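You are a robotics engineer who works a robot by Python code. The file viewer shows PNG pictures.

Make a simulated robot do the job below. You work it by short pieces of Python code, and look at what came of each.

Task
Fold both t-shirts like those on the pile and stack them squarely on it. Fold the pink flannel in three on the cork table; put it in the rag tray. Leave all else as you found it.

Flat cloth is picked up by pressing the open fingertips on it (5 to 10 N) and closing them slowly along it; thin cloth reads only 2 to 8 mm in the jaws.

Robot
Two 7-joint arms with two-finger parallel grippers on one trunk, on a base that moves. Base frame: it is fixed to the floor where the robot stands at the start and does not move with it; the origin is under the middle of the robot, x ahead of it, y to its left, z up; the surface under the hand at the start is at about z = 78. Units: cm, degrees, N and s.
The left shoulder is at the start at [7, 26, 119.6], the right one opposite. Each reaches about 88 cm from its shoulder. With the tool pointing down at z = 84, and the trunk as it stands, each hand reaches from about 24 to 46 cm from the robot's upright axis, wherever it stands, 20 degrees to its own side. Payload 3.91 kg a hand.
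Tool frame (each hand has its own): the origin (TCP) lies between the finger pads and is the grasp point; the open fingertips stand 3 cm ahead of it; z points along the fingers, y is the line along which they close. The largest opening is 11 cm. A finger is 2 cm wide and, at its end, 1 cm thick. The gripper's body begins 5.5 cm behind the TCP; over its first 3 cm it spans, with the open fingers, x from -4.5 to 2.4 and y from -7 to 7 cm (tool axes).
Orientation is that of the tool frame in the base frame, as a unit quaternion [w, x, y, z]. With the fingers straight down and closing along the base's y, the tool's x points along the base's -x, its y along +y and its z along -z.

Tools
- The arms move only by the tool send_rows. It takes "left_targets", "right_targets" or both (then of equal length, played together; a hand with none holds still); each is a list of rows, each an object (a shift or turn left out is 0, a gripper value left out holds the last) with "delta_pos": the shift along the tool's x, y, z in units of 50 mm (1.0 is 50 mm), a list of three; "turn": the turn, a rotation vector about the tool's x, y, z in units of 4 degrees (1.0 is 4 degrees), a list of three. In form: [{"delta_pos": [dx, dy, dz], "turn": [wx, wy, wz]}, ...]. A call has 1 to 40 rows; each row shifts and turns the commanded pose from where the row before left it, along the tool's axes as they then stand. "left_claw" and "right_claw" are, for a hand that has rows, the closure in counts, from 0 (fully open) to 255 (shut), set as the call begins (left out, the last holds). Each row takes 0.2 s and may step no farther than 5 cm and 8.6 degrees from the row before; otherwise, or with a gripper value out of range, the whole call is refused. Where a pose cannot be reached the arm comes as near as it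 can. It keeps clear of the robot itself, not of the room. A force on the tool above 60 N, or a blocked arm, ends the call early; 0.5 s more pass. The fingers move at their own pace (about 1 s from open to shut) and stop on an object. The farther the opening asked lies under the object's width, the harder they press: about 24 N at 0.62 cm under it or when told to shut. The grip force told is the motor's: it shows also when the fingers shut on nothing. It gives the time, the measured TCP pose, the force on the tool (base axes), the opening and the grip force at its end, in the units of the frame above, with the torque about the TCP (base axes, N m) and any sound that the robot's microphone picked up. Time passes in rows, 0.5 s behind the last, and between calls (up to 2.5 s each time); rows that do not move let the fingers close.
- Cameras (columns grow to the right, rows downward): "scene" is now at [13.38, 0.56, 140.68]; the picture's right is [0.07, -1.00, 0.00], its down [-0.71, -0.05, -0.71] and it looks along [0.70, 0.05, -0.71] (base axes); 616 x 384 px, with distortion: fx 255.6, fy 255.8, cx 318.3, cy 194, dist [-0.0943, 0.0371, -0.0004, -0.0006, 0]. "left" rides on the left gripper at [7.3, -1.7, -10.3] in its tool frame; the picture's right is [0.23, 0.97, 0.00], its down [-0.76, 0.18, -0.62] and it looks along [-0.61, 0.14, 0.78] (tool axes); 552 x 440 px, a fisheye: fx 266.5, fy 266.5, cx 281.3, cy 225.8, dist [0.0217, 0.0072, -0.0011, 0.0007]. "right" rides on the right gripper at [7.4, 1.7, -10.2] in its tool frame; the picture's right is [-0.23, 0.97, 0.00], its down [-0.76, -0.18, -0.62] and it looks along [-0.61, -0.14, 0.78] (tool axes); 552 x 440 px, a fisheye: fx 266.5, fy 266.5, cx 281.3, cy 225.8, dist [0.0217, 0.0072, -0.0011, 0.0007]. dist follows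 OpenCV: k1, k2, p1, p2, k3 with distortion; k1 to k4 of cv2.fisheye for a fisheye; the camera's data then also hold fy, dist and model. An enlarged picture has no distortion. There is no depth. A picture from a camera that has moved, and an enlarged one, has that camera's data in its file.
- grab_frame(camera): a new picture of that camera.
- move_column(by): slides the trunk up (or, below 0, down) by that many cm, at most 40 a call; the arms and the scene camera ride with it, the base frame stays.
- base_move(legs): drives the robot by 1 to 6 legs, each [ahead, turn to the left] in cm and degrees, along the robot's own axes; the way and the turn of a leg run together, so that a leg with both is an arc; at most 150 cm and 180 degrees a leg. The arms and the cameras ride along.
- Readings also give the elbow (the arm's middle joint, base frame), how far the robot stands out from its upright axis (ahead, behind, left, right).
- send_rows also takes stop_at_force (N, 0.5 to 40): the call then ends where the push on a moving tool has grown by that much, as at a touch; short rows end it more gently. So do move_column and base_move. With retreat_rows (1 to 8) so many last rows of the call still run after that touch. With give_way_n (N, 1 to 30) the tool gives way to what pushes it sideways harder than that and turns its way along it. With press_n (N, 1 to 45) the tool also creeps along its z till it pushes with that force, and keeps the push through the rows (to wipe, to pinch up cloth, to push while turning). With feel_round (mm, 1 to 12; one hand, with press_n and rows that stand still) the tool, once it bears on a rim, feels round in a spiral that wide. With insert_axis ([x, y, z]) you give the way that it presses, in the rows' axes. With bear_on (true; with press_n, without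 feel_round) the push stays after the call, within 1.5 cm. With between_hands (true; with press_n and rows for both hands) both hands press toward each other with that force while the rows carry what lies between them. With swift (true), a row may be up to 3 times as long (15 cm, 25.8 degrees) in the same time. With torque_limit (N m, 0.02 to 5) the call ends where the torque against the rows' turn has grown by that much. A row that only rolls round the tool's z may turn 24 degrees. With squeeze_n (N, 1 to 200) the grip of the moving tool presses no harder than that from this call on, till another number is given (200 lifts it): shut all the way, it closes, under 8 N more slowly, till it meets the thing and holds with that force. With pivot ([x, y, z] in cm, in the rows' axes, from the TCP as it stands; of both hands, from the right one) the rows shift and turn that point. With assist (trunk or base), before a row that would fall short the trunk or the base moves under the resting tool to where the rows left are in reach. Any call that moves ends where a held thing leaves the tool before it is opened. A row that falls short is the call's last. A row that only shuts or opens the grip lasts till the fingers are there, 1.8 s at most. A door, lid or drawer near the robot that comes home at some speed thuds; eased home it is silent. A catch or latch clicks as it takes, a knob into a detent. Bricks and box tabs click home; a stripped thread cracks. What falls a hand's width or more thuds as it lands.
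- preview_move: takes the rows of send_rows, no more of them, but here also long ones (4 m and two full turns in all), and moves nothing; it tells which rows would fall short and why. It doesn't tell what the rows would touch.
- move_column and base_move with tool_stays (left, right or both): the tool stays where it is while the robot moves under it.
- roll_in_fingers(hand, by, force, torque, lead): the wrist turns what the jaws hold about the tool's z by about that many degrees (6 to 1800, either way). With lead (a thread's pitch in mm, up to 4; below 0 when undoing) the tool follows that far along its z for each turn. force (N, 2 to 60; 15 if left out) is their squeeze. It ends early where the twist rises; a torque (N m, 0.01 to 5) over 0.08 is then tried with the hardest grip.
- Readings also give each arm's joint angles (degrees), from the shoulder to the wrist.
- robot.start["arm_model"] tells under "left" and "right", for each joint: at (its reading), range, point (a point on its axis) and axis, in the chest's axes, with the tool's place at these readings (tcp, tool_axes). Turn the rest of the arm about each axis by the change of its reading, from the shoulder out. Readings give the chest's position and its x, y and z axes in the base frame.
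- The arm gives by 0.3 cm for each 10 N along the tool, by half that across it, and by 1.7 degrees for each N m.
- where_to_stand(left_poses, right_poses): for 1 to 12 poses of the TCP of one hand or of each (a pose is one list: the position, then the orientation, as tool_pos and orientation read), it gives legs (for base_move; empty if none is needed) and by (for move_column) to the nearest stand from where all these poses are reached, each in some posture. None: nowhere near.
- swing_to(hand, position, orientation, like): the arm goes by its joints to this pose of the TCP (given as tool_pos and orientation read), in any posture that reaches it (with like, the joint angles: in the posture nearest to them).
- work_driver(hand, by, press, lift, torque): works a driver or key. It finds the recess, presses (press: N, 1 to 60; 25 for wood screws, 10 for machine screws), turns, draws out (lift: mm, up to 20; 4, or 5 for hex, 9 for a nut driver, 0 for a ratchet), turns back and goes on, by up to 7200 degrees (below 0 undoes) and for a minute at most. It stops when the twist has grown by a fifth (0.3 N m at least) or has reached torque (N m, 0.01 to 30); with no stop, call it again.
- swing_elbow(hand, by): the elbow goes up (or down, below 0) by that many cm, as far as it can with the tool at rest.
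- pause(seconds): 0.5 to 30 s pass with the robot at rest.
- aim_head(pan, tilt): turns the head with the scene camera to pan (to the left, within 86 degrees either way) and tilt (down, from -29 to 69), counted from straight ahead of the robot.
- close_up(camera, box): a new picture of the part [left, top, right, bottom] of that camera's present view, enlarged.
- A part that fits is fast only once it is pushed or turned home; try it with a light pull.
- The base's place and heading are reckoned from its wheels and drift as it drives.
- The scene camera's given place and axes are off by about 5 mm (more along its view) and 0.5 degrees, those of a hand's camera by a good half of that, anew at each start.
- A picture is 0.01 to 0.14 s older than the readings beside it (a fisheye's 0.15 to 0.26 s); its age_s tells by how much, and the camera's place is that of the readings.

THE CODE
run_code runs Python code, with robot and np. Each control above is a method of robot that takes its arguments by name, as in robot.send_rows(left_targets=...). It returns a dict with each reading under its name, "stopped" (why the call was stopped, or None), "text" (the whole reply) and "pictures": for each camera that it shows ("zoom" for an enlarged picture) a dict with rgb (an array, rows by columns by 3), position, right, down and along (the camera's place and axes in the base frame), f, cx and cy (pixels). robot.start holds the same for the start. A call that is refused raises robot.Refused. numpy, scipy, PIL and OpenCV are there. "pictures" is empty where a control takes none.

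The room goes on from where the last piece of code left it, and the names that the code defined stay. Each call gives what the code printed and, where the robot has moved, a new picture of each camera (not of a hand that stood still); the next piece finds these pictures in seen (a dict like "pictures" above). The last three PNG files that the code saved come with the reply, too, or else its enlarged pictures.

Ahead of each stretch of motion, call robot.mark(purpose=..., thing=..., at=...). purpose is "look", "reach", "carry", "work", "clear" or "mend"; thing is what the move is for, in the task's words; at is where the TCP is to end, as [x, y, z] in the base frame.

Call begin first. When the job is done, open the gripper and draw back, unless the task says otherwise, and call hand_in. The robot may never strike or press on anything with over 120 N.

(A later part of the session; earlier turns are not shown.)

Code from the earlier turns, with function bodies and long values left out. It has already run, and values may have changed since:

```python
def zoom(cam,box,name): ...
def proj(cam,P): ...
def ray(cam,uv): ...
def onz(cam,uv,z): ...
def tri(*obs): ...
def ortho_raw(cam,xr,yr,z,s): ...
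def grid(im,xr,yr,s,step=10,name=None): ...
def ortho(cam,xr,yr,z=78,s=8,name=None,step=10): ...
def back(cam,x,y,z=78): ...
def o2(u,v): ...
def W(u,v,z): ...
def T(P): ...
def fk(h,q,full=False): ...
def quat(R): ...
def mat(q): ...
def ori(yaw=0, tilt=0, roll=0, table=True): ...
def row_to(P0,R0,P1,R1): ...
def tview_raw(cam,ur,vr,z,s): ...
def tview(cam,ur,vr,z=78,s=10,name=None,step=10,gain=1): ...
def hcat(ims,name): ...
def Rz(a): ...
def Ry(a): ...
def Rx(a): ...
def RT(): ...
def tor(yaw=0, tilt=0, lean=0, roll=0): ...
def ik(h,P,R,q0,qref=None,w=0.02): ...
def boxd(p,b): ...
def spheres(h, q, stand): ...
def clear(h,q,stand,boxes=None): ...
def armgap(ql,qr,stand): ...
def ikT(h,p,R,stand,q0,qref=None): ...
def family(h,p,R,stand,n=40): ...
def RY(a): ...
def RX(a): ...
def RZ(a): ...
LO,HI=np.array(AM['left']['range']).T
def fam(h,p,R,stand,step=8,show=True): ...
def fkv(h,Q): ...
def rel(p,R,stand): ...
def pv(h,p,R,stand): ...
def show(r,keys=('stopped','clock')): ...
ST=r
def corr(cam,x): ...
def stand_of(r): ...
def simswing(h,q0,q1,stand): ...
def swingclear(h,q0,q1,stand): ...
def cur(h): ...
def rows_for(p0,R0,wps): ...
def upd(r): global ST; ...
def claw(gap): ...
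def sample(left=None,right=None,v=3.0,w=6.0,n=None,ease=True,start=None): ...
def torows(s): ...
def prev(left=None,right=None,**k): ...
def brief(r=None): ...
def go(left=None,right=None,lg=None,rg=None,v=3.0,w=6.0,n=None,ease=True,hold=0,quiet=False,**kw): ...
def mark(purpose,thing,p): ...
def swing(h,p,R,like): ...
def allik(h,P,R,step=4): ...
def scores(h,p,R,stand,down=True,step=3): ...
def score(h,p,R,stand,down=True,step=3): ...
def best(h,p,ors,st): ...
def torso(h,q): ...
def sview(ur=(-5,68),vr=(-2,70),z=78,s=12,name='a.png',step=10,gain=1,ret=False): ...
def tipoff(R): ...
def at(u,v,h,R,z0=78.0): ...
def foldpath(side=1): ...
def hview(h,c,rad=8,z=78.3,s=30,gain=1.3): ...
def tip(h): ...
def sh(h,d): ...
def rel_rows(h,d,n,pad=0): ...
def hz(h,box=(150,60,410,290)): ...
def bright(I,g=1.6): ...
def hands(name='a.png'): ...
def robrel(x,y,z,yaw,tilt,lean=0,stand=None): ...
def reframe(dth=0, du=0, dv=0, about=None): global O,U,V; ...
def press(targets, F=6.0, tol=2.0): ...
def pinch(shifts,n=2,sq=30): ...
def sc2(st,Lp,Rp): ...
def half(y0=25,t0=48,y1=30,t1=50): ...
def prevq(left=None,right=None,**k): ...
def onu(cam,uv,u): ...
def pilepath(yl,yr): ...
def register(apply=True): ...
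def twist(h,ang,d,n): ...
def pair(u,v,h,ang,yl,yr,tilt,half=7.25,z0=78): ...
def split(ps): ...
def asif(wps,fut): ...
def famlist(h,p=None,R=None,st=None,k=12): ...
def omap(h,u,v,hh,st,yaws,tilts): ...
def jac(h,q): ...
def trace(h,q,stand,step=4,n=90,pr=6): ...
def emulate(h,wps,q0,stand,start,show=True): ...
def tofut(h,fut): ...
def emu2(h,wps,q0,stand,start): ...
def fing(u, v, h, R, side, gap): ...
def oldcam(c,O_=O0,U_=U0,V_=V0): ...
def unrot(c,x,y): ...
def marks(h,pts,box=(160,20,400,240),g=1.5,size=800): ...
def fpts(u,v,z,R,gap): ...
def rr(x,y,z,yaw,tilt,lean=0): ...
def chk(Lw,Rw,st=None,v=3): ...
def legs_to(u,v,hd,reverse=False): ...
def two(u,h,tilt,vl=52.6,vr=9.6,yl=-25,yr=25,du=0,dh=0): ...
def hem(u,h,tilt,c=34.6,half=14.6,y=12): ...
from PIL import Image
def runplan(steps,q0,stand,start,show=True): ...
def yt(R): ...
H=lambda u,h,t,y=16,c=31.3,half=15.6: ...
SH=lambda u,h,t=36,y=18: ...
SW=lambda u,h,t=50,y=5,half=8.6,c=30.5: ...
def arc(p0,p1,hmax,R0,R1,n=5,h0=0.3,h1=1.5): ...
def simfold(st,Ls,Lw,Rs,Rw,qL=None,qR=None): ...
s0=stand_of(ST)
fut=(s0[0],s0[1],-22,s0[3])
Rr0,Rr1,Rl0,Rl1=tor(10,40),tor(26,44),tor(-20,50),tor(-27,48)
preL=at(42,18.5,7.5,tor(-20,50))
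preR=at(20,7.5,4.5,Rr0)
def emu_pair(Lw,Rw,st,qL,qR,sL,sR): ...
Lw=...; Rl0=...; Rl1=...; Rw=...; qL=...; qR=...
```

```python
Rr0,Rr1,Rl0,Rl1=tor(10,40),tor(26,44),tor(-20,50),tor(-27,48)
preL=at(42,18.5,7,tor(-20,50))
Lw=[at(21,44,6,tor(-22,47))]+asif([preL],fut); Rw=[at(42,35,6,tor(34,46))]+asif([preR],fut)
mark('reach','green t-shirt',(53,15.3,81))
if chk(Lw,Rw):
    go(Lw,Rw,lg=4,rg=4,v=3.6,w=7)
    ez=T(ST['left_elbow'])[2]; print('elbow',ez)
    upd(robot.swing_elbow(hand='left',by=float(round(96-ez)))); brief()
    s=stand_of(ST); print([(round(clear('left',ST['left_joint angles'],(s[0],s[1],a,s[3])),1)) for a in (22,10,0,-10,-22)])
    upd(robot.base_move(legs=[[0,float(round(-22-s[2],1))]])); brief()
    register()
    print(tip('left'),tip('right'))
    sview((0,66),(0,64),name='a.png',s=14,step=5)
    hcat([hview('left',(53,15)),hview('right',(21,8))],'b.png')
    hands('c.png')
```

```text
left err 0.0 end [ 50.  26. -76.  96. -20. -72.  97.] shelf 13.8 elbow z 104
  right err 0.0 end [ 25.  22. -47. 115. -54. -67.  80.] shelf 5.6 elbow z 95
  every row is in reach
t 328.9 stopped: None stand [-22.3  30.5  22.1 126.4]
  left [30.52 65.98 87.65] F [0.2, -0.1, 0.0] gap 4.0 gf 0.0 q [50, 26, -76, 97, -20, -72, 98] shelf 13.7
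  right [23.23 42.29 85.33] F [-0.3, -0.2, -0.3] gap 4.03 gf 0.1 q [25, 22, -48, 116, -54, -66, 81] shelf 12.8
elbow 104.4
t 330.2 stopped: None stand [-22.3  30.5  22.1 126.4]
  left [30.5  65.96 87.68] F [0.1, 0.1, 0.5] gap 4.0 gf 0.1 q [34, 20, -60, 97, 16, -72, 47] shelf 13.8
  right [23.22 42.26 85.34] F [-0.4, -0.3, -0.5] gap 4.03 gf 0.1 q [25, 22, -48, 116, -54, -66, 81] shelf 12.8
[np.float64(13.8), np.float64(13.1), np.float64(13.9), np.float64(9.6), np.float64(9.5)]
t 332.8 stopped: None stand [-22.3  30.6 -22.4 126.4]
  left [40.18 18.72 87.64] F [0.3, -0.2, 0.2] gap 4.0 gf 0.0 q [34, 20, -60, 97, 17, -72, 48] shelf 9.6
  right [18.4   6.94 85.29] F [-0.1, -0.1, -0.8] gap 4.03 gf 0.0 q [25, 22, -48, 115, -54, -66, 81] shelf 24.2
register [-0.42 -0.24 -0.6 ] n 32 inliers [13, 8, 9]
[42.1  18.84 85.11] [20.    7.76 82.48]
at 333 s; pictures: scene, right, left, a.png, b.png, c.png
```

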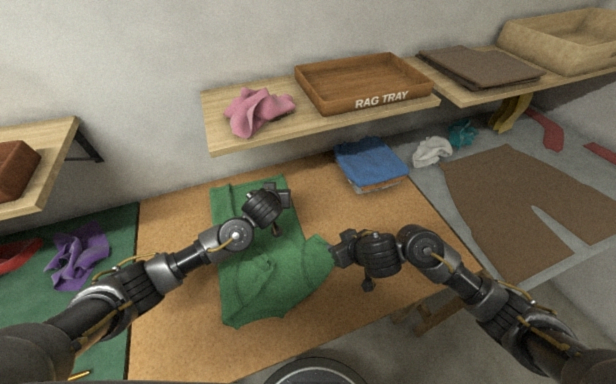

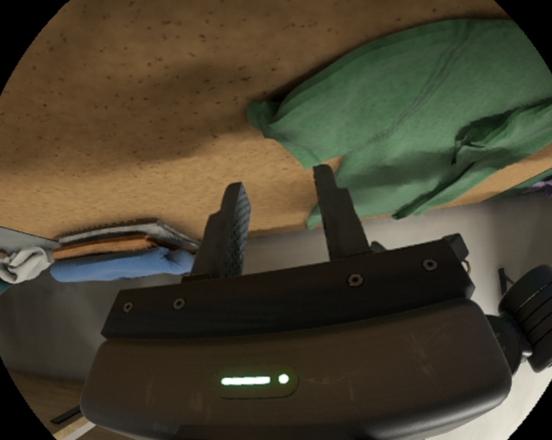

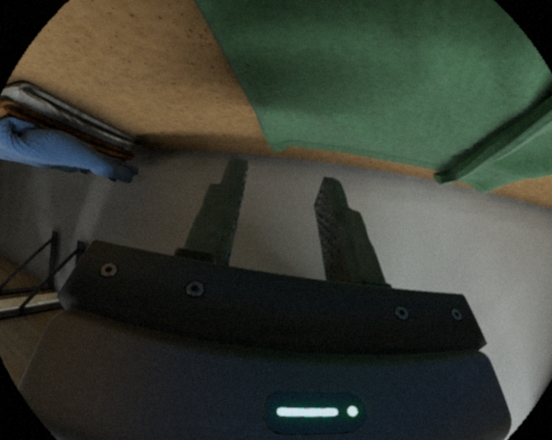

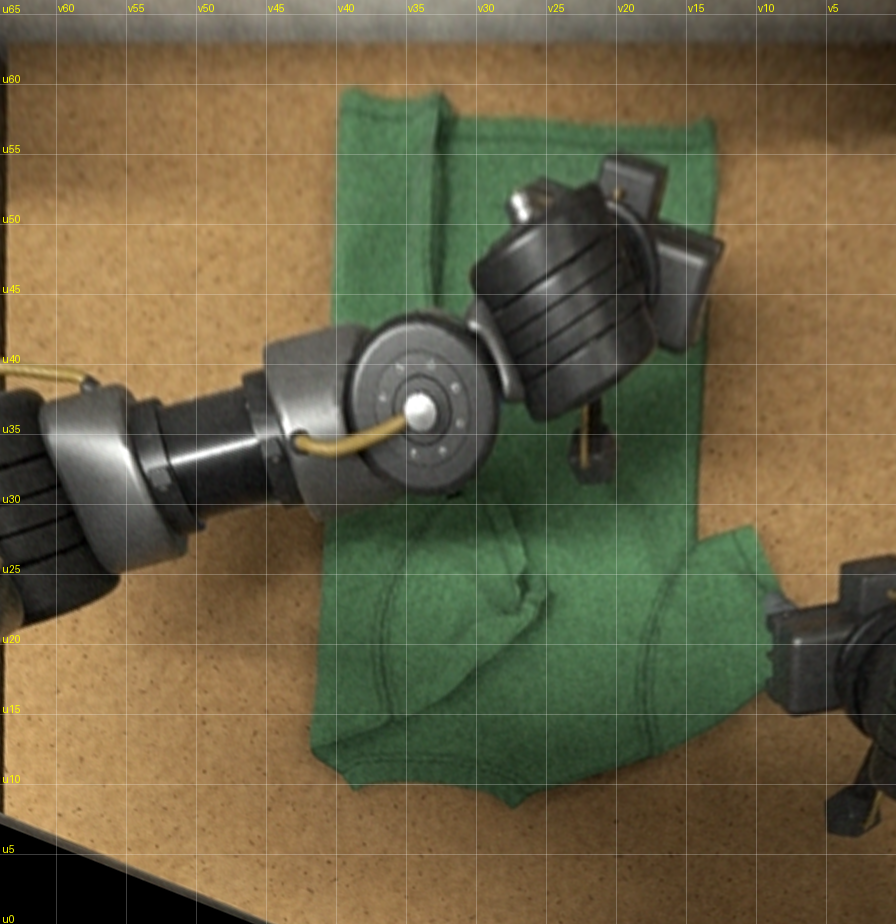

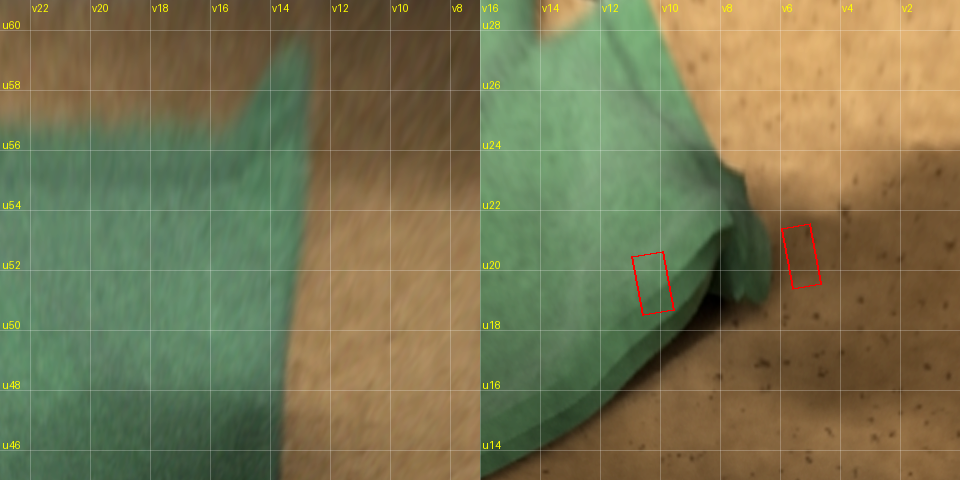

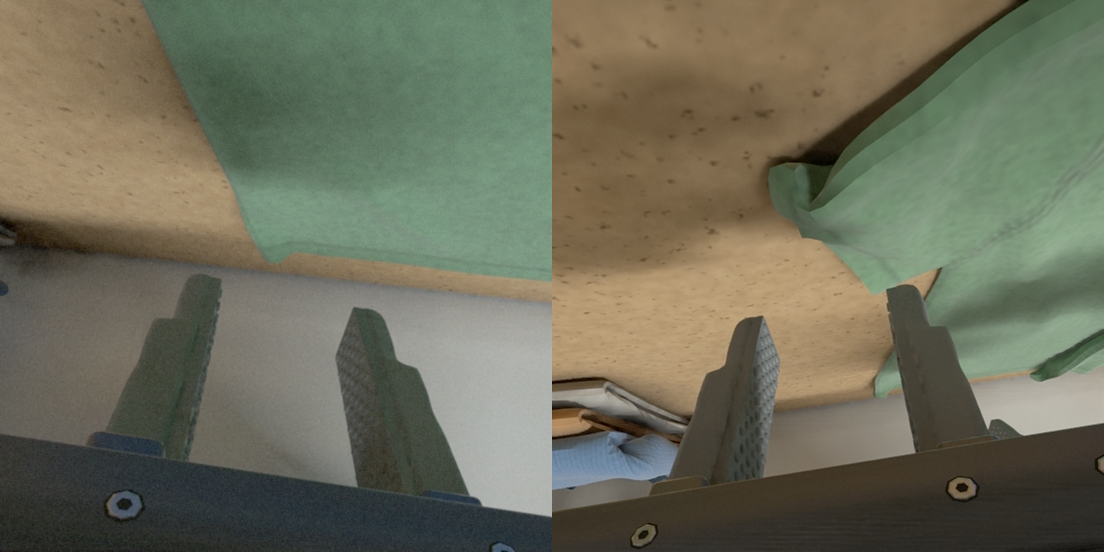

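```python
st=stand_of(ST)
emu_pair([at(52,14.8,3.0,Rl0),at(53.8,14.45,0.3,Rl0)]+arc((54.1,15.7),(54.5,23.6),3.6,Rl0,Rl1,h1=1.4)+[at(54.6,27.5,1.4,Rl1),at(53,28.5,5,Rl1)],[at(20.7,8,2.5,Rr0),at(21.2,8.2,0.3,Rr0)]+arc((21,9.5),(22,32.7),9.5,Rr0,Rr1,h1=2.6)+[at(22,36,2.6,Rr1),at(21.5,37,6.5,Rr1)],st,ST['left_joint angles'],ST['right_joint angles'],cur('left'),cur('right'))
mark('reach','green t-shirt',(52.2,15,80.8))
Lw=[at(51,15,3.2,Rl0),at(53.8,14.45,1.3,Rl0)]; Rw=[at(20.8,8.0,2.8,Rr0),at(21.2,8.2,1.3,Rr0)]
if chk(Lw,Rw):
    go(Lw,Rw,v=2.8,quiet=True)
    press({'right':(21.2,8.2,78.25,Rr0),'left':(53.8,14.45,78.25,Rl0)},F=5.5)
    hands('b.png')
    pinch({'right':(-0.22,1.28,0),'left':(0.3,1.25,0)},sq=200)
    hands('c.png'); print(tip('left'),tip('right'))
```

```text
left err 0.0 end [ 31.  25. -31.  83. -23. -50.  53.] margin 29 shelf 6.3 torso 4.1 elbow z 98
   right err 0.05 end [ 49.  -8. -91.  97. -38. -68.  96.] margin 0 shelf 18.2 torso 1.4 elbow z 102
   min gap 10.0
  left err 0.0 end [ 42.   7. -50.  56.   4. -47.  48.] shelf 8.7 elbow z 100
  right err 0.0 end [ 25.  23. -55. 110. -34. -63.  66.] shelf 24.1 elbow z 95
  every row is in reach
pressed {'right': ([21.19, 8.2, 78.24], [-0.4, -0.7, 4.4]), 'left': ([53.72, 14.49, 78.36], [0.6, 0.5, 4.0])}
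t 337.4 stopped: None stand [-22.3  30.9 -22.  126.4]
  left [52.36 16.43 80.9 ] F [0.5, 1.3, 3.9] gap 0.42 gf 23.6 q [41, 7, -48, 56, 5, -45, 47] shelf 10.1
  right [19.65  9.38 81.05] F [-0.6, 1.1, 4.4] gap 0.35 gf 23.7 q [24, 23, -59, 109, -25, -64, 61] shelf 26.4
[54.06 15.83 78.37] [20.96  9.6  78.24]
at 337 s; pictures: scene, right, left, b.png, c.png
```

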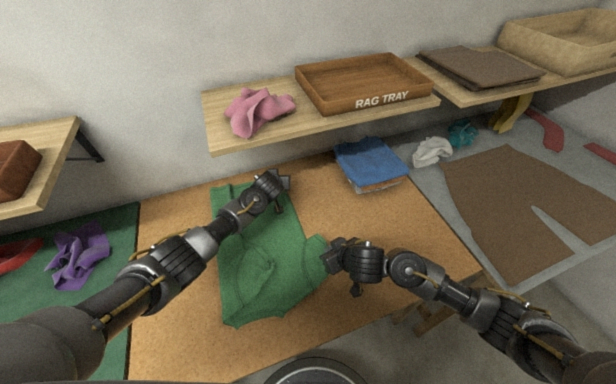

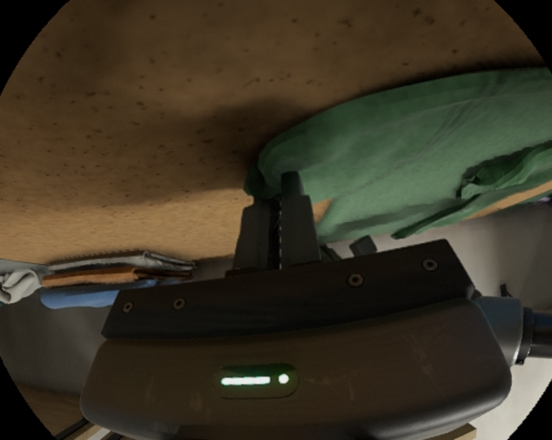

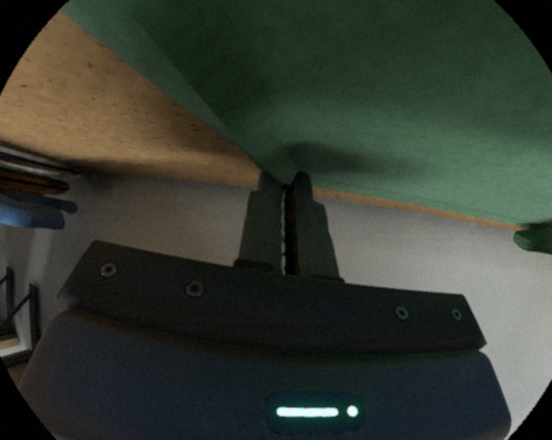

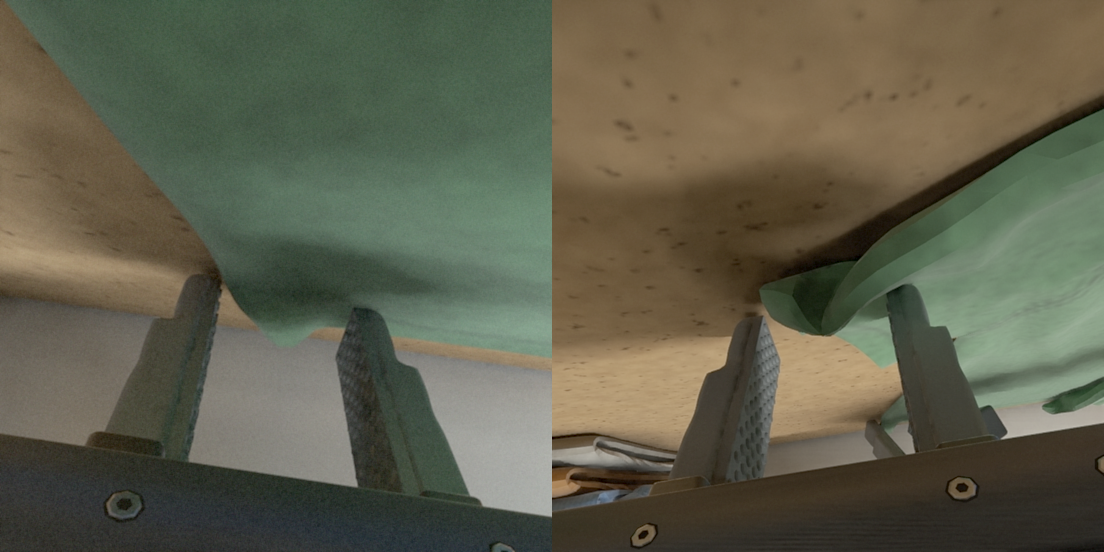

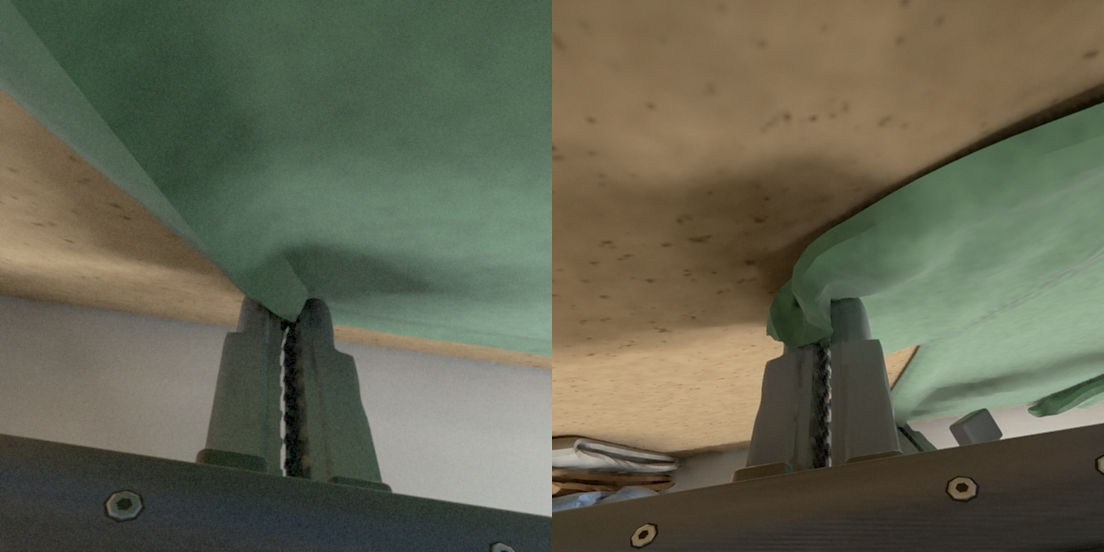

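```python
Rw=arc((20.96,9.6),(22.0,32.4),9.3,Rr0,Rr1,n=6,h1=2.7); Lw=arc((54.06,15.83),(54.4,23.5),3.4,Rl0,Rl1,n=6,h1=1.5)
mark('work','green t-shirt',(20.5,31.7,83.3))
if chk(Lw,Rw):
    go(Lw,Rw,v=2.2)
    sview((0,66),(0,64),name='a.png',s=14,step=5)
    hands('c.png'); print(tip('left'),tip('right'))
```

```text
left err 0.0 end [ 35.  18. -37.  69. -13. -45.  46.] shelf 6.5 elbow z 98
  right err 0.08 end [  53.   -1. -101.   97.  -25.  -61.   93.] shelf 18.4 elbow z 103
  every row is in reach
t 341.0 stopped: None stand [-22.2  30.8 -22.  126.4]
  left [52.95 24.18 81.78] F [-0.2, -0.2, 0.8] gap 0.4 gf 24.3 q [36, 19, -39, 69, -13, -44, 48] shelf 8.5
  right [20.79 31.63 83.25] F [-0.3, -0.5, -0.3] gap 0.35 gf 24.2 q [54, -1, -102, 97, -25, -60, 95] shelf 22.7
[54.46 23.4  79.18] [22.13 32.3  80.53]
at 341 s; pictures: scene, right, left, a.png, c.png
```

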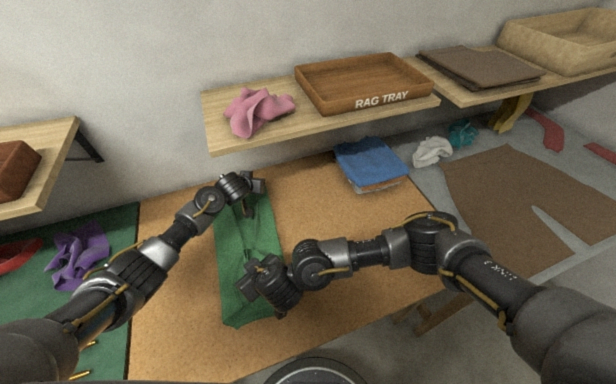

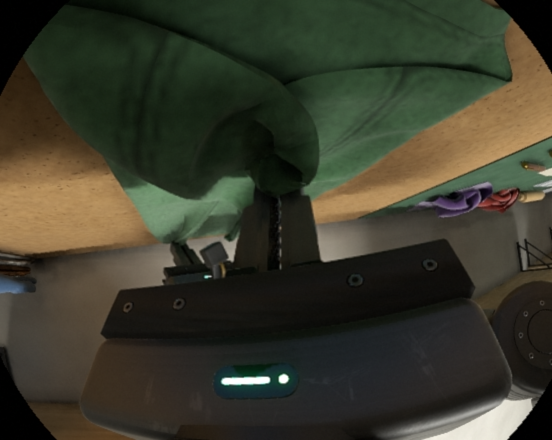

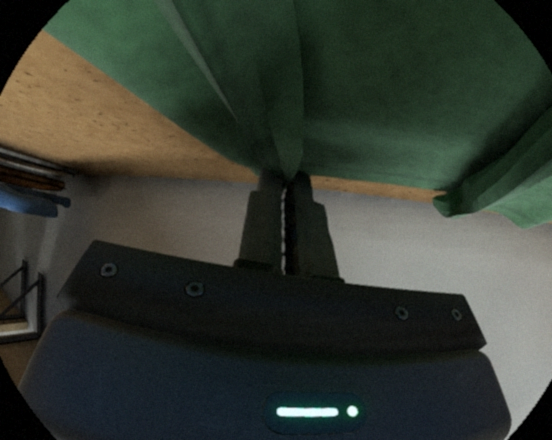

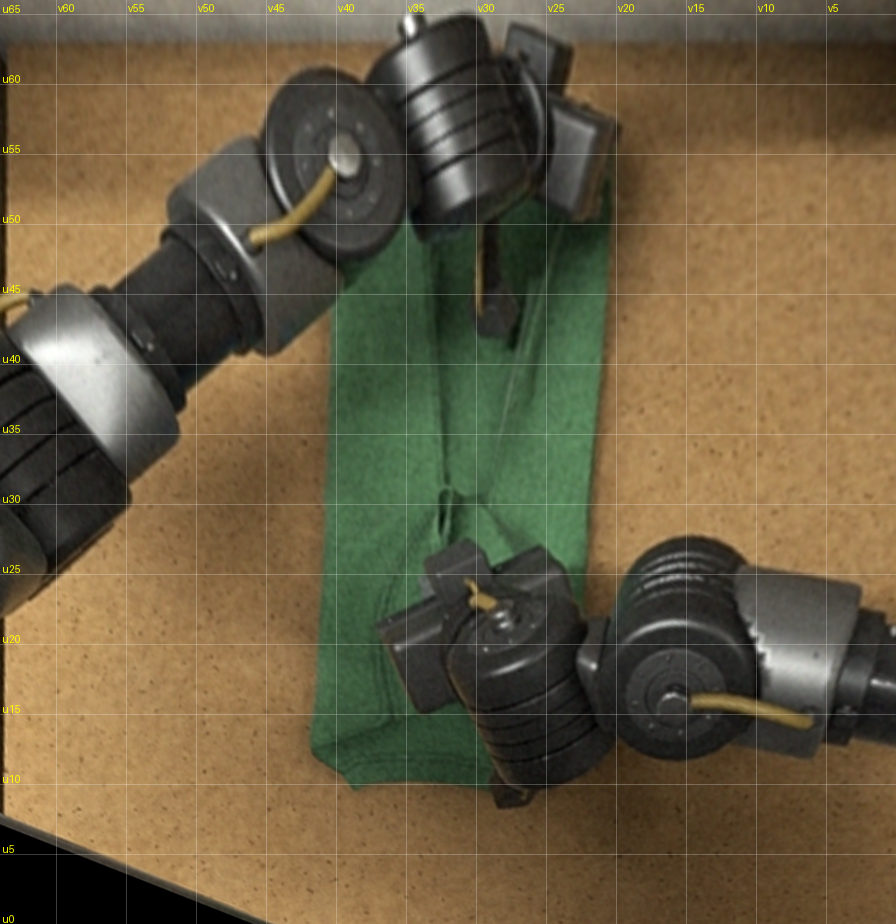

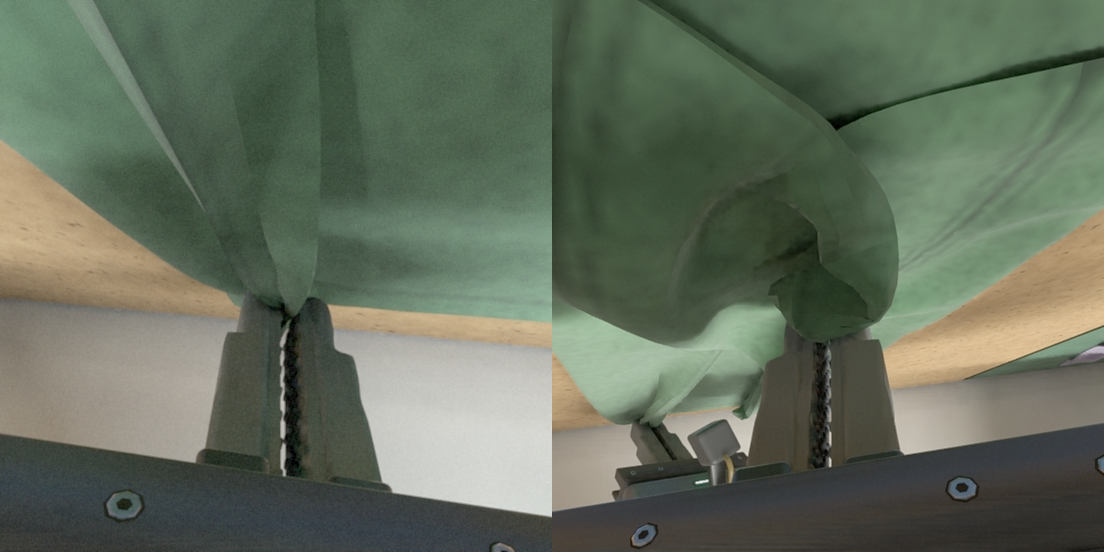

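```python
go([at(54.5,24.6,1.4,Rl1)],[at(22.1,32.7,2.5,Rr1)],v=0.6,ease=False,quiet=True)
mark('clear','green t-shirt',(20,36.5,88))
go([at(54.5,24.8,1.4,Rl1)],[at(22.1,32.9,2.5,Rr1)],lg=3,rg=3,v=0.1,ease=False,hold=1,quiet=True)
Rw=[at(22.3,36.6,2.4,Rr1),at(22,37.5,7,Rr1)]; Lw=[at(54.7,28.6,1.3,Rl1),at(53,29.6,5.3,tor(-24,50))]
go(Lw,Rw,v=1.8)
sview((0,66),(0,64),name='a.png',s=14,step=5)
hcat([bright(Image.fromarray(robot.grab_frame(camera=h)['pictures'][h]['rgb']).rotate(180)) for h in ('left','right')],'c.png')
```

```text
t 345.3 stopped: None stand [-22.2  30.8 -22.  126.4]
  left [51.33 30.32 85.84] F [0.3, -0.1, 0.1] gap 3.01 gf 0.1 q [29, 27, -33, 86, -17, -52, 53] shelf 8.7
  right [20.65 36.89 87.69] F [0.0, -0.3, -0.3] gap 3.06 gf 0.1 q [50, -9, -90, 95, -41, -67, 98] shelf 20.1
at 345 s; pictures: scene, right, left, a.png, c.png
```

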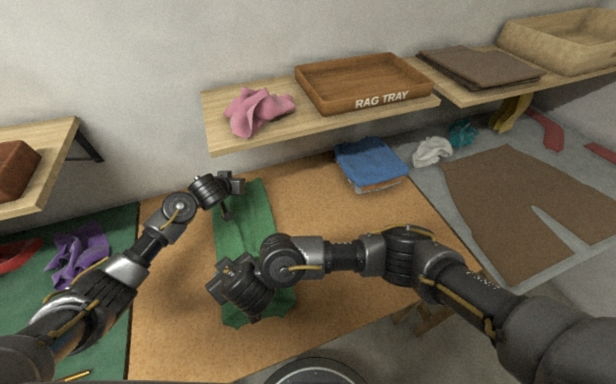

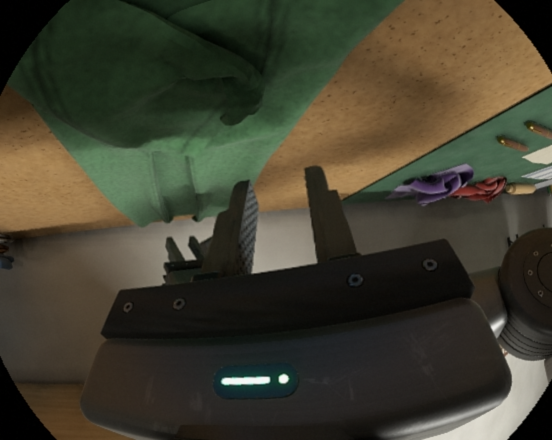

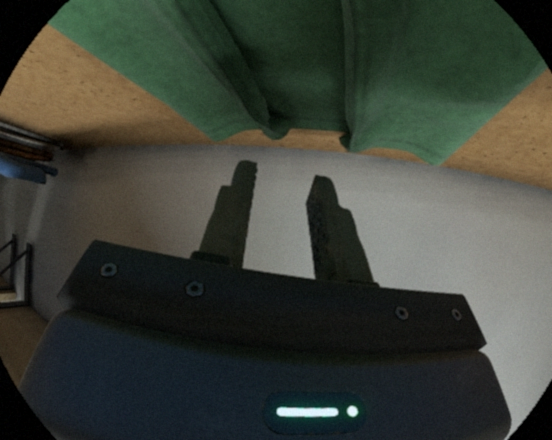

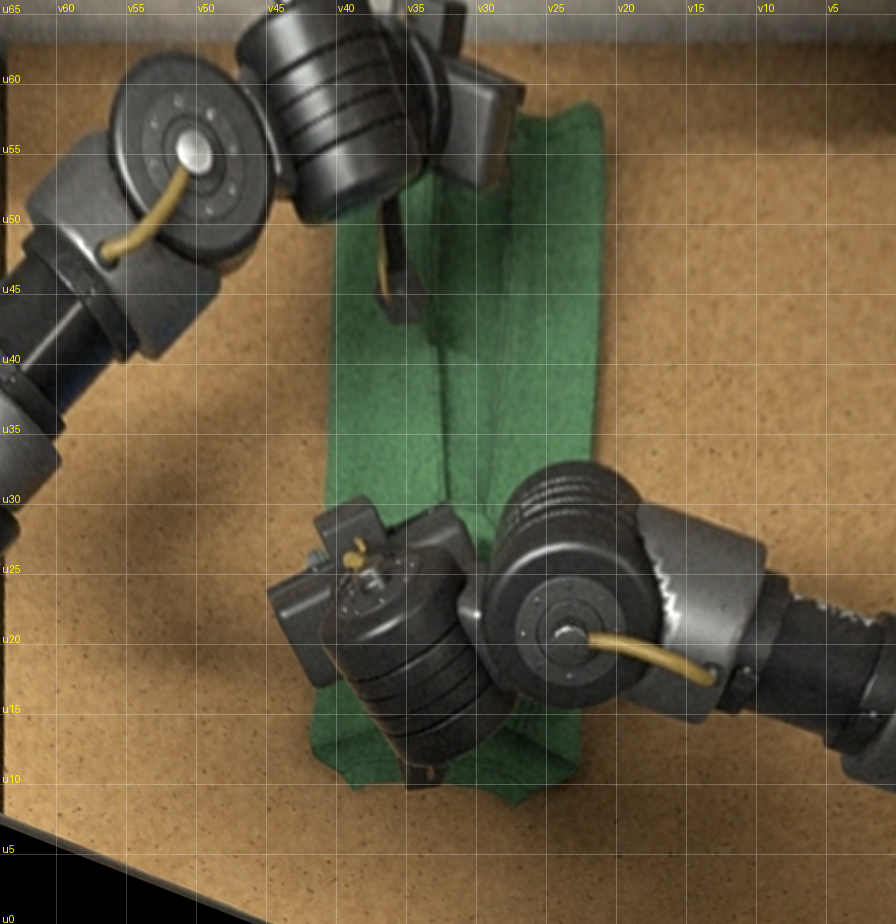

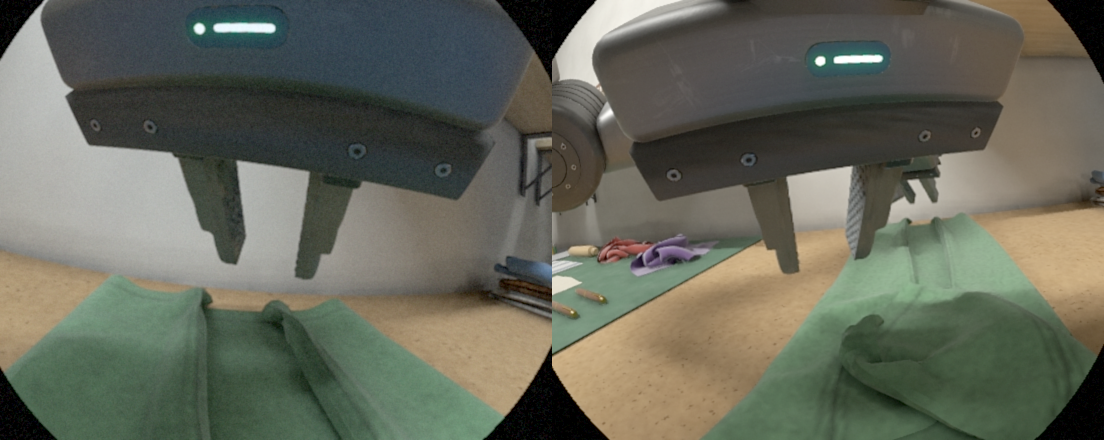

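```python
s0=stand_of(ST)
def after_legs(s,legs):
    u,v,hd=s[:3]
    for L,a in legs:
        if abs(a)<1e-6: u+=L*np.cos(np.radians(hd)); v+=L*np.sin(np.radians(hd))
        else:
            r=L/np.radians(a); u+=r*(np.sin(np.radians(hd+a))-np.sin(np.radians(hd))); v-=r*(np.cos(np.radians(hd+a))-np.cos(np.radians(hd))); hd+=a
    return (u,v,hd,s[3])
for back in (5,7):
  legs=[[-back,20]]; fut=after_legs(s0,legs); print(np.round(fut,1))
  for yy,t0 in ((22,36),(22,44)):
    PR=lambda u,h,t,half=7.6,y=yy: pair(u,32.4-0.05*(u-12.6),h,-2.8,-y,y,t,half=half)
    pre=PR(11.5,4.5,t0)
    Lw=[at(36,29,6.5,tor(-32,45))]+asif([pre[0]],fut); Rw=[at(18,24,7,tor(14,42))]+asif([pre[1]],fut)
    print(yy,t0,[ (p+tipoff(R)).round(1) for p,R in (Lw[-1],Rw[-1])])
    qL,qR=emu_pair(Lw,Rw,s0,ST['left_joint angles'],ST['right_joint angles'],cur('left'),cur('right'))
    L2,R2=split([PR(12.8,0.5,t0),PR(15,6,t0+2),PR(22,10,46),PR(32,10.5,50),PR(42,7.5,50),PR(48.5,4.5,50),PR(55,4.5,52)])
    emu_pair(L2,R2,fut,qL,qR,pre[0],pre[1])
```

```text
[-27.   31.8  -2.  126.4]
22 36 [array([17.2, 25.2, 82.5]), array([11.3, 11.2, 82.5])]
   left err 0.99 end [ 58.  24. -98. 130. -81. -72. 164.] margin 3 shelf 4.2 torso 6.9 elbow z 107
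   right err 0.0 end [  0.   5. -27. 128. -66. -90.  74.] margin 12 shelf 20.2 torso 1.1 elbow z 89
   min gap 3.1
   left err 0.47 end [ 66.   6. -94.  34. -14.  -8.  86.] margin 1 shelf 5.9 torso 5.3 elbow z 111
   right err 0.17 end [ 60.   2. -67.  32. -16. -17.  62.] margin 4 shelf 5.7 torso 2.0 elbow z 108
   min gap 2.7
22 44 [array([17.2, 25.2, 82.5]), array([11.3, 11.2, 82.5])]
   left err 0.07 end [ -3.  16. -57. 131.  62. -68. -29.] margin 13 shelf 8.1 torso 4.1 elbow z 89
   right err 0.0 end [ 32.  22. -73. 128. -71. -89. 129.] margin 13 shelf 20.2 torso 1.1 elbow z 96
   min gap 3.6
   left err 0.17 end [ 48. -13.  16.  35.  -6. -35. -28.] margin 0 shelf 9.0 torso -5.0 elbow z 104
   right err 0.62 end [ 59.   2. -65.  32. -16. -17.  60.] margin 0 shelf 5.7 torso 4.4 elbow z 108
   min gap 3.4
[-29.   32.3  -2.  126.4]
22 36 [array([18.9, 24.2, 82.5]), array([13. , 10.2, 82.5])]
   left err 0.27 end [  61.   21. -100.  127.  -83.  -69.  170.] margin 1 shelf 6.2 torso 7.1 elbow z 108
   right err 0.0 end [  1.   3. -24. 125. -67. -88.  71.] margin 13 shelf 20.2 torso 1.1 elbow z 89
   min gap 2.8
   left err 0.34 end [  67.   -4. -101.   13.  -13.    5.   90.] margin 6 shelf 6.8 torso 4.4 elbow z 111
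   right err 0.49 end [ 64.  -7. -61.   9. -16.  -6.  52.] margin 1 shelf 5.2 torso 1.5 elbow z 111
   min gap 2.7
22 44 [array([18.9, 24.2, 82.5]), array([13. , 10.2, 82.5])]
   left err 0.06 end [  7.  22. -67. 129.  59. -71. -13.] margin 15 shelf 8.0 torso 7.3 elbow z 91
   right err 0.01 end [ 41.  23. -81. 126. -69. -85. 136.] margin 15 shelf 20.2 torso 1.1 elbow z 99
   min gap 3.6
   left err 0.34 end [ 59.  -7.  -8.  13. -13. -19.  -1.] margin 11 shelf 9.0 torso 0.8 elbow z 109
   right err 0.41 end [  67.   -5. -105.   14.  -12.    2.   96.] margin 0 shelf 4.6 torso 3.9 elbow z 111
   min gap 3.7
at 345 s; pictures: none, as the robot has not moved
```

```python
for back in (13,16):
  legs=[[-back,19.5]]; fut=after_legs(s0,legs); print(np.round(fut,1))
  for yy,t0 in ((22,36),(22,42)):
    PR=lambda u,h,t,half=7.6,y=yy: pair(u,32.4-0.05*(u-12.6),h,-2.8,-y,y,t,half=half)
    pre=PR(11.5,4.5,t0)
    Lw=[at(40,28,6.5,tor(-32,45))]+asif([pre[0]],fut); Rw=[at(20,22,7,tor(14,42))]+asif([pre[1]],fut)
    print(yy,t0,[ (p+tipoff(R)).round(1) for p,R in (Lw[-1],Rw[-1])])
    qL,qR=emu_pair(Lw,Rw,s0,ST['left_joint angles'],ST['right_joint angles'],cur('left'),cur('right'))
    runplan([('rows',[PR(12.8,0.5,t0),PR(15,6,t0+2),PR(22,9.5,48)]),('base',back-1),('rows',[PR(43,7.5,50),PR(48.5,4.5,50),PR(55,4.5,52)])],{'left':qL,'right':qR},fut,{'left':pre[0],'right':pre[1]})
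```

```text
[-34.8  33.5  -2.5 126.4]
22 36 [array([24. , 21.4, 82.5]), array([18.2,  7.3, 82.5])]
   left err 0.26 end [  6.  -6.  -5. 117. -84. -85.  67.] margin 0 shelf 7.6 torso 1.7 elbow z 89
   right err 0.11 end [ 10.  -1. -15. 116. -84. -85.  79.] margin 0 shelf 20.2 torso 1.2 elbow z 90
   min gap 2.7
   left err 0.45 q [ 25.  20. -38. 111. -38. -67.  64.] margin 2 shelf 21.2 torso 4.5 elbow z 95
   right err 0.41 q [ 33.  23. -51. 110. -35. -67.  75.] margin 4 shelf 20.2 torso 5.1 elbow z 98
base 12 -> [-22.8  33.   -2.5 126.4] shelf [np.float64(12.7), np.float64(12.4)]
   left err 0.0 q [ 47.   9. -46.  54. -18. -32.  44.] margin 32 shelf 8.4 torso 4.7 elbow z 102
   right err 0.0 q [ 51.  10. -58.  54. -17. -30.  56.] margin 33 shelf 6.7 torso 4.9 elbow z 104
22 42 [array([24. , 21.4, 82.5]), array([18.2,  7.3, 82.5])]
   left err 0.01 end [ 16.  26. -50. 121. -21. -74.  58.] margin 23 shelf 7.6 torso 7.5 elbow z 93
   right err 0.01 end [ 44.  29. -80. 119. -40. -74. 106.] margin 15 shelf 20.2 torso 1.2 elbow z 102
   min gap 3.4
   left err 0.01 q [ 25.  20. -38. 111. -38. -67.  64.] margin 25 shelf 21.2 torso 6.8 elbow z 95
   right err 0.02 q [ 55.  29. -81. 110. -35. -62. 102.] margin 26 shelf 20.2 torso 8.2 elbow z 107
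base 12 -> [-22.8  33.   -2.5 126.4] shelf [np.float64(12.7), np.float64(11.8)]
   left err 0.0 q [ 47.   9. -46.  54. -18. -31.  44.] margin 32 shelf 8.4 torso 4.7 elbow z 102
   right err 0.0 q [ 62.  13. -85.  54. -15. -24.  82.] margin 35 shelf 4.6 torso 5.5 elbow z 109
[-37.7  34.2  -2.5 126.4]
22 36 [array([26.5, 19.8, 82.5]), array([20.8,  5.7, 82.5])]
   left err 0.0 end [ 16.   5. -20. 112. -82. -79.  85.] margin 2 shelf 7.6 torso 4.5 elbow z 91
   right err 0.13 end [ 32.  18. -47. 111. -79. -72. 112.] margin 0 shelf 20.2 torso 1.1 elbow z 96
   min gap 2.7
   left err 0.08 q [ 30.  20. -41. 105. -37. -64.  65.] margin 14 shelf 21.2 torso 5.3 elbow z 96
   right err 0.03 q [ 40.  25. -57. 105. -36. -62.  81.] margin 15 shelf 20.2 torso 6.6 elbow z 100
base 15 -> [-22.7  33.5  -2.5 126.4] shelf [np.float64(10.5), np.float64(10.7)]
   left err 0.0 q [ 48.   9. -49.  54. -18. -31.  47.] margin 32 shelf 8.4 torso 4.8 elbow z 102
   right err 0.0 q [ 53.  12. -64.  55. -17. -29.  62.] margin 35 shelf 6.3 torso 5.4 elbow z 105
22 42 [array([26.5, 19.8, 82.5]), array([20.8,  5.7, 82.5])]
   left err 0.0 end [ 17.  22. -44. 116. -30. -72.  60.] margin 28 shelf 7.6 torso 7.1 elbow z 93
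   right err 0.0 end [ 43.  29. -76. 116. -38. -69. 100.] margin 15 shelf 20.2 torso 1.1 elbow z 102
   min gap 3.4
   left err 0.0 q [ 28.  18. -37. 105. -37. -65.  61.] margin 30 shelf 21.2 torso 6.4 elbow z 95
   right err 0.0 q [ 52.  28. -74. 105. -34. -59.  95.] margin 30 shelf 20.2 torso 8.2 elbow z 106
base 15 -> [-22.7  33.5  -2.5 126.4] shelf [np.float64(11.0), np.float64(9.9)]
   left err 0.0 q [ 46.   8. -45.  54. -18. -32.  43.] margin 31 shelf 8.4 torso 4.7 elbow z 102
   right err 0.0 q [ 59.  13. -79.  55. -16. -26.  76.] margin 36 shelf 5.1 torso 5.7 elbow z 108
at 345 s; pictures: none, as the robot has not moved
```

```python
legs=[[-14.5,19.5]]; fut=after_legs(s0,legs)
PR=lambda u,h,t,half=7.6,y=22: pair(u,32.4-0.05*(u-12.6),h,-2.8,-y,y,t,half=half)
pre=PR(11.5,5,42)
Lw=[at(40,28,6.5,tor(-32,45))]+asif([pre[0]],fut); Rw=[at(20,22,7,tor(14,42))]+asif([pre[1]],fut)
mark('reach','green t-shirt',(10,40.6,85.7))
if chk(Lw,Rw):
    go(Lw,Rw,lg=3.6,rg=3.6,v=3.4,w=7)
    upd(robot.base_move(legs=legs)); brief()
    register()
    print(tip('left'),tip('right'))
    sview((0,66),(10,54),name='a.png',s=15,step=5)
    hcat([hview('left',(13,39)),hview('right',(13,26))],'b.png')
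    hands('c.png')
```

```text
left err 0.0 end [ 16.  22. -43. 119. -32. -74.  62.] shelf 7.7 elbow z 92
  right err 0.01 end [ 41.  28. -73. 118. -44. -72. 104.] shelf 20.2 elbow z 101
  every row is in reach
t 348.0 stopped: None stand [-22.1  30.8 -22.  126.4]
  left [24.29 21.69 85.74] F [0.2, 0.2, 0.1] gap 3.6 gf 0.0 q [16, 22, -43, 119, -32, -74, 62] shelf 17.6
  right [18.02  6.5  85.74] F [0.0, 0.0, -0.2] gap 3.55 gf 0.2 q [41, 28, -74, 118, -44, -72, 105] shelf 25.1
t 349.9 stopped: None stand [-36.3  33.9  -2.  126.4]
  left [10.48 41.24 85.82] F [-0.1, 0.3, 0.2] gap 3.6 gf 0.1 q [16, 22, -43, 120, -32, -74, 62] shelf 29.6
  right [ 9.83 24.78 85.78] F [-0.1, 0.4, -0.2] gap 3.55 gf 0.0 q [41, 28, -74, 118, -44, -72, 105] shelf 30.3
register [-0.09  0.15  0.37] n 39 inliers [9, 12, 8]
[11.58 40.25 83.06] [10.99 24.89 83.01]
at 350 s; pictures: scene, right, left, a.png, b.png, c.png
```

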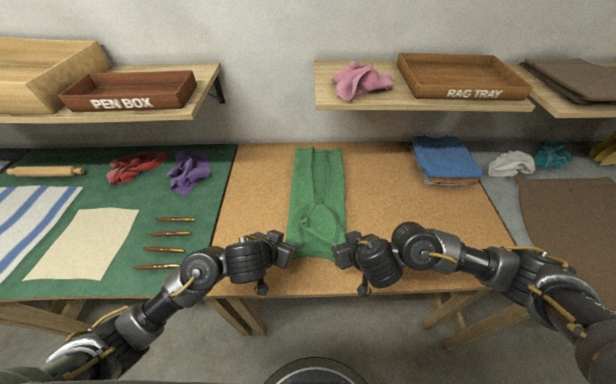

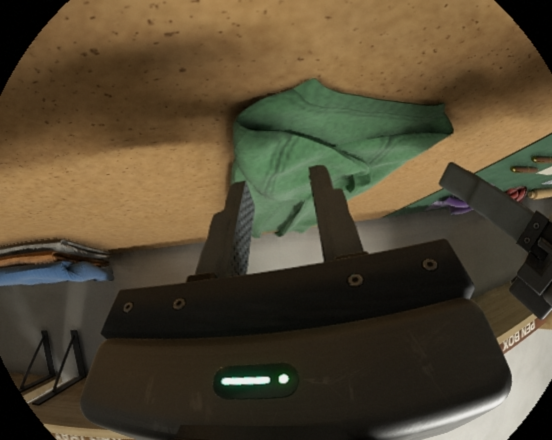

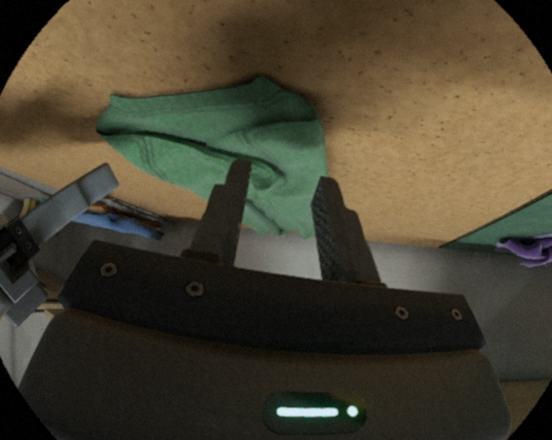

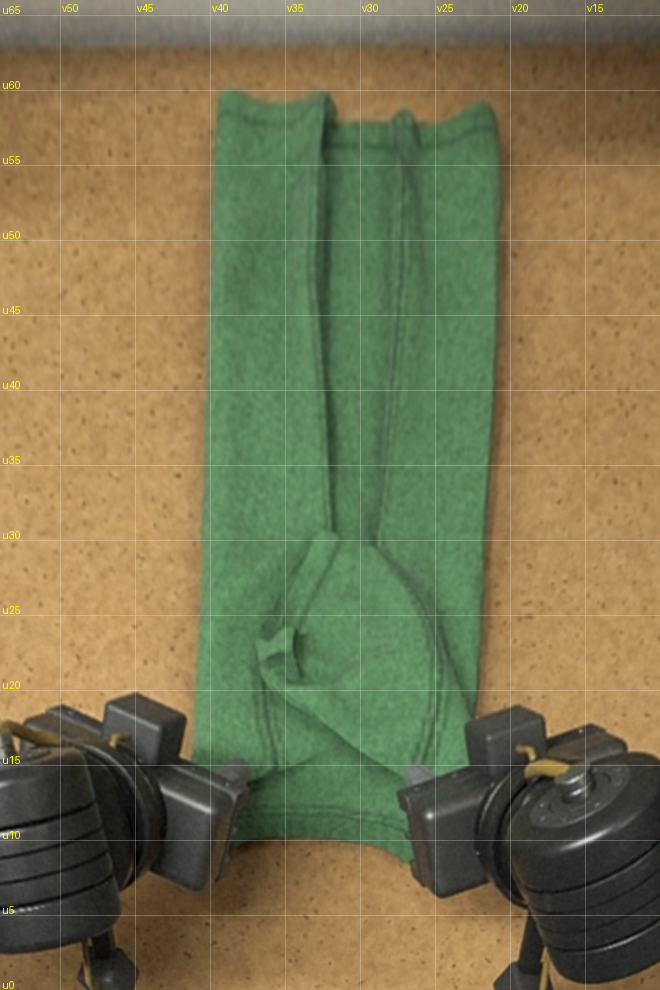

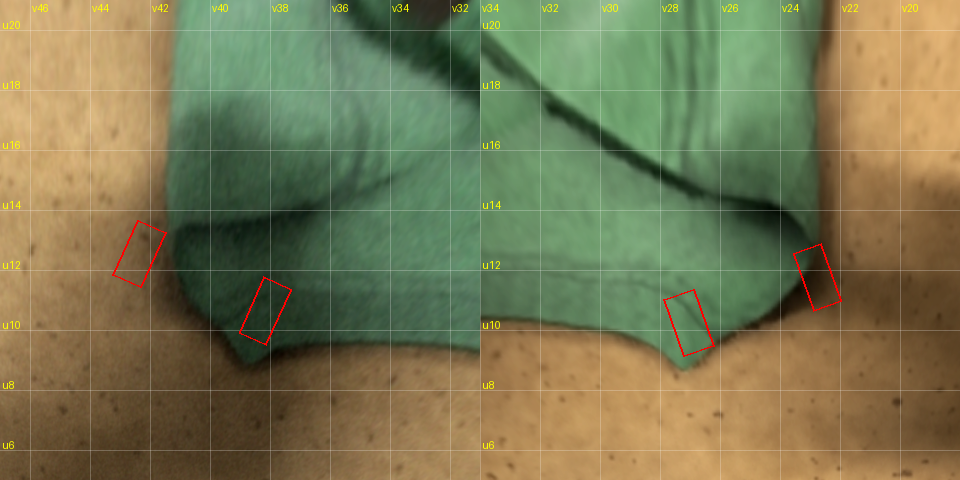

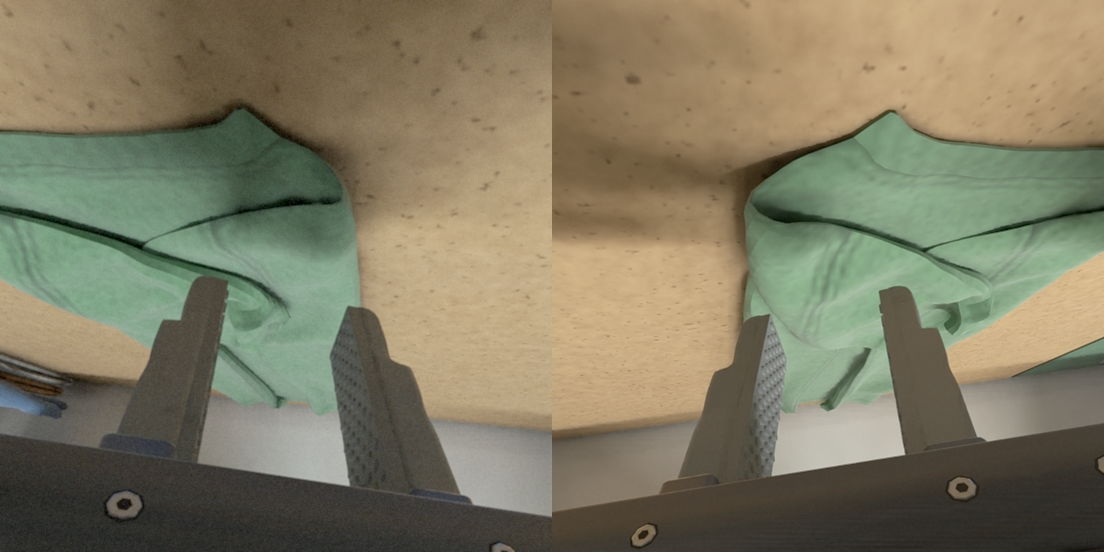

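```python
Rl0,Rr0=tor(-36,42),tor(31,42)
Lw=[at(12.2,40.3,1.5,Rl0)]; Rw=[at(12.0,23.9,1.5,Rr0)]
PR=lambda u,h,t,y=24,half=7.3: pair(u,32.1-0.047*(u-11.4),h,-2.6,-y,y,t,half=half)
runplan([('rows',[(Lw[0],Rw[0]),PR(11.4,0.4,42,33),PR(13.5,5.5,44,31),PR(21,9,48,27)]),('base',15),('rows',[PR(43,7.5,50),PR(48.5,4.5,50),PR(55,4.5,52)])],{h:ST[h+'_joint angles'] for h in ('left','right')},stand_of(ST),{h:cur(h) for h in ('left','right')})
mark('reach','green t-shirt',(11,41,81))
if chk(Lw,Rw):
    go(Lw,Rw,v=1.6,w=5,quiet=True)
    press({'left':(12.2,40.3,78.28,Rl0),'right':(12.0,23.9,78.25,Rr0)},F=5.5)
    hands('b.png')
    pinch({'left':(-0.7,-0.97,0),'right':(-0.62,1.03,0)},sq=200)
    hands('c.png'); print(tip('left'),tip('right'))
```

```text
left err 0.0 q [ 27.  20. -38. 108. -42. -61.  63.] margin 25 shelf 21.9 torso 6.9 elbow z 95
   right err 0.0 q [ 52.  31. -78. 109. -31. -56.  92.] margin 26 shelf 20.7 torso 8.4 elbow z 106
base 15 -> [-21.5  33.   -1.9 126.4] shelf [np.float64(10.5), np.float64(10.2)]
   left err 0.0 q [ 45.   9. -45.  57. -20. -32.  43.] margin 32 shelf 8.2 torso 5.0 elbow z 101
   right err 0.0 q [ 59.  16. -80.  59. -16. -26.  76.] margin 36 shelf 4.9 torso 6.4 elbow z 107
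  left err 0.0 end [ 17.  26. -44. 113. -35. -58.  57.] shelf 29.8 elbow z 94
  right err 0.0 end [ 46.  35. -87. 113. -19. -55.  82.] shelf 30.3 elbow z 104
  every row is in reach
pressed {'left': ([12.23, 40.29, 78.37], [0.7, -0.4, 4.5]), 'right': ([11.99, 23.87, 78.25], [0.6, -1.0, 4.8])}
t 354.6 stopped: None stand [-36.4  33.4  -1.9 126.4]
  left [10.32 40.13 81.13] F [-0.6, -1.3, 4.8] gap 0.34 gf 23.9 q [15, 25, -46, 112, -29, -58, 52] shelf 31.9
  right [10.08 24.23 81.  ] F [-0.2, 0.8, 4.7] gap 0.35 gf 23.8 q [44, 33, -89, 112, -12, -56, 76] shelf 31.9
[11.47 39.29 78.37] [11.31 24.98 78.25]
at 355 s; pictures: scene, right, left, b.png, c.png
```

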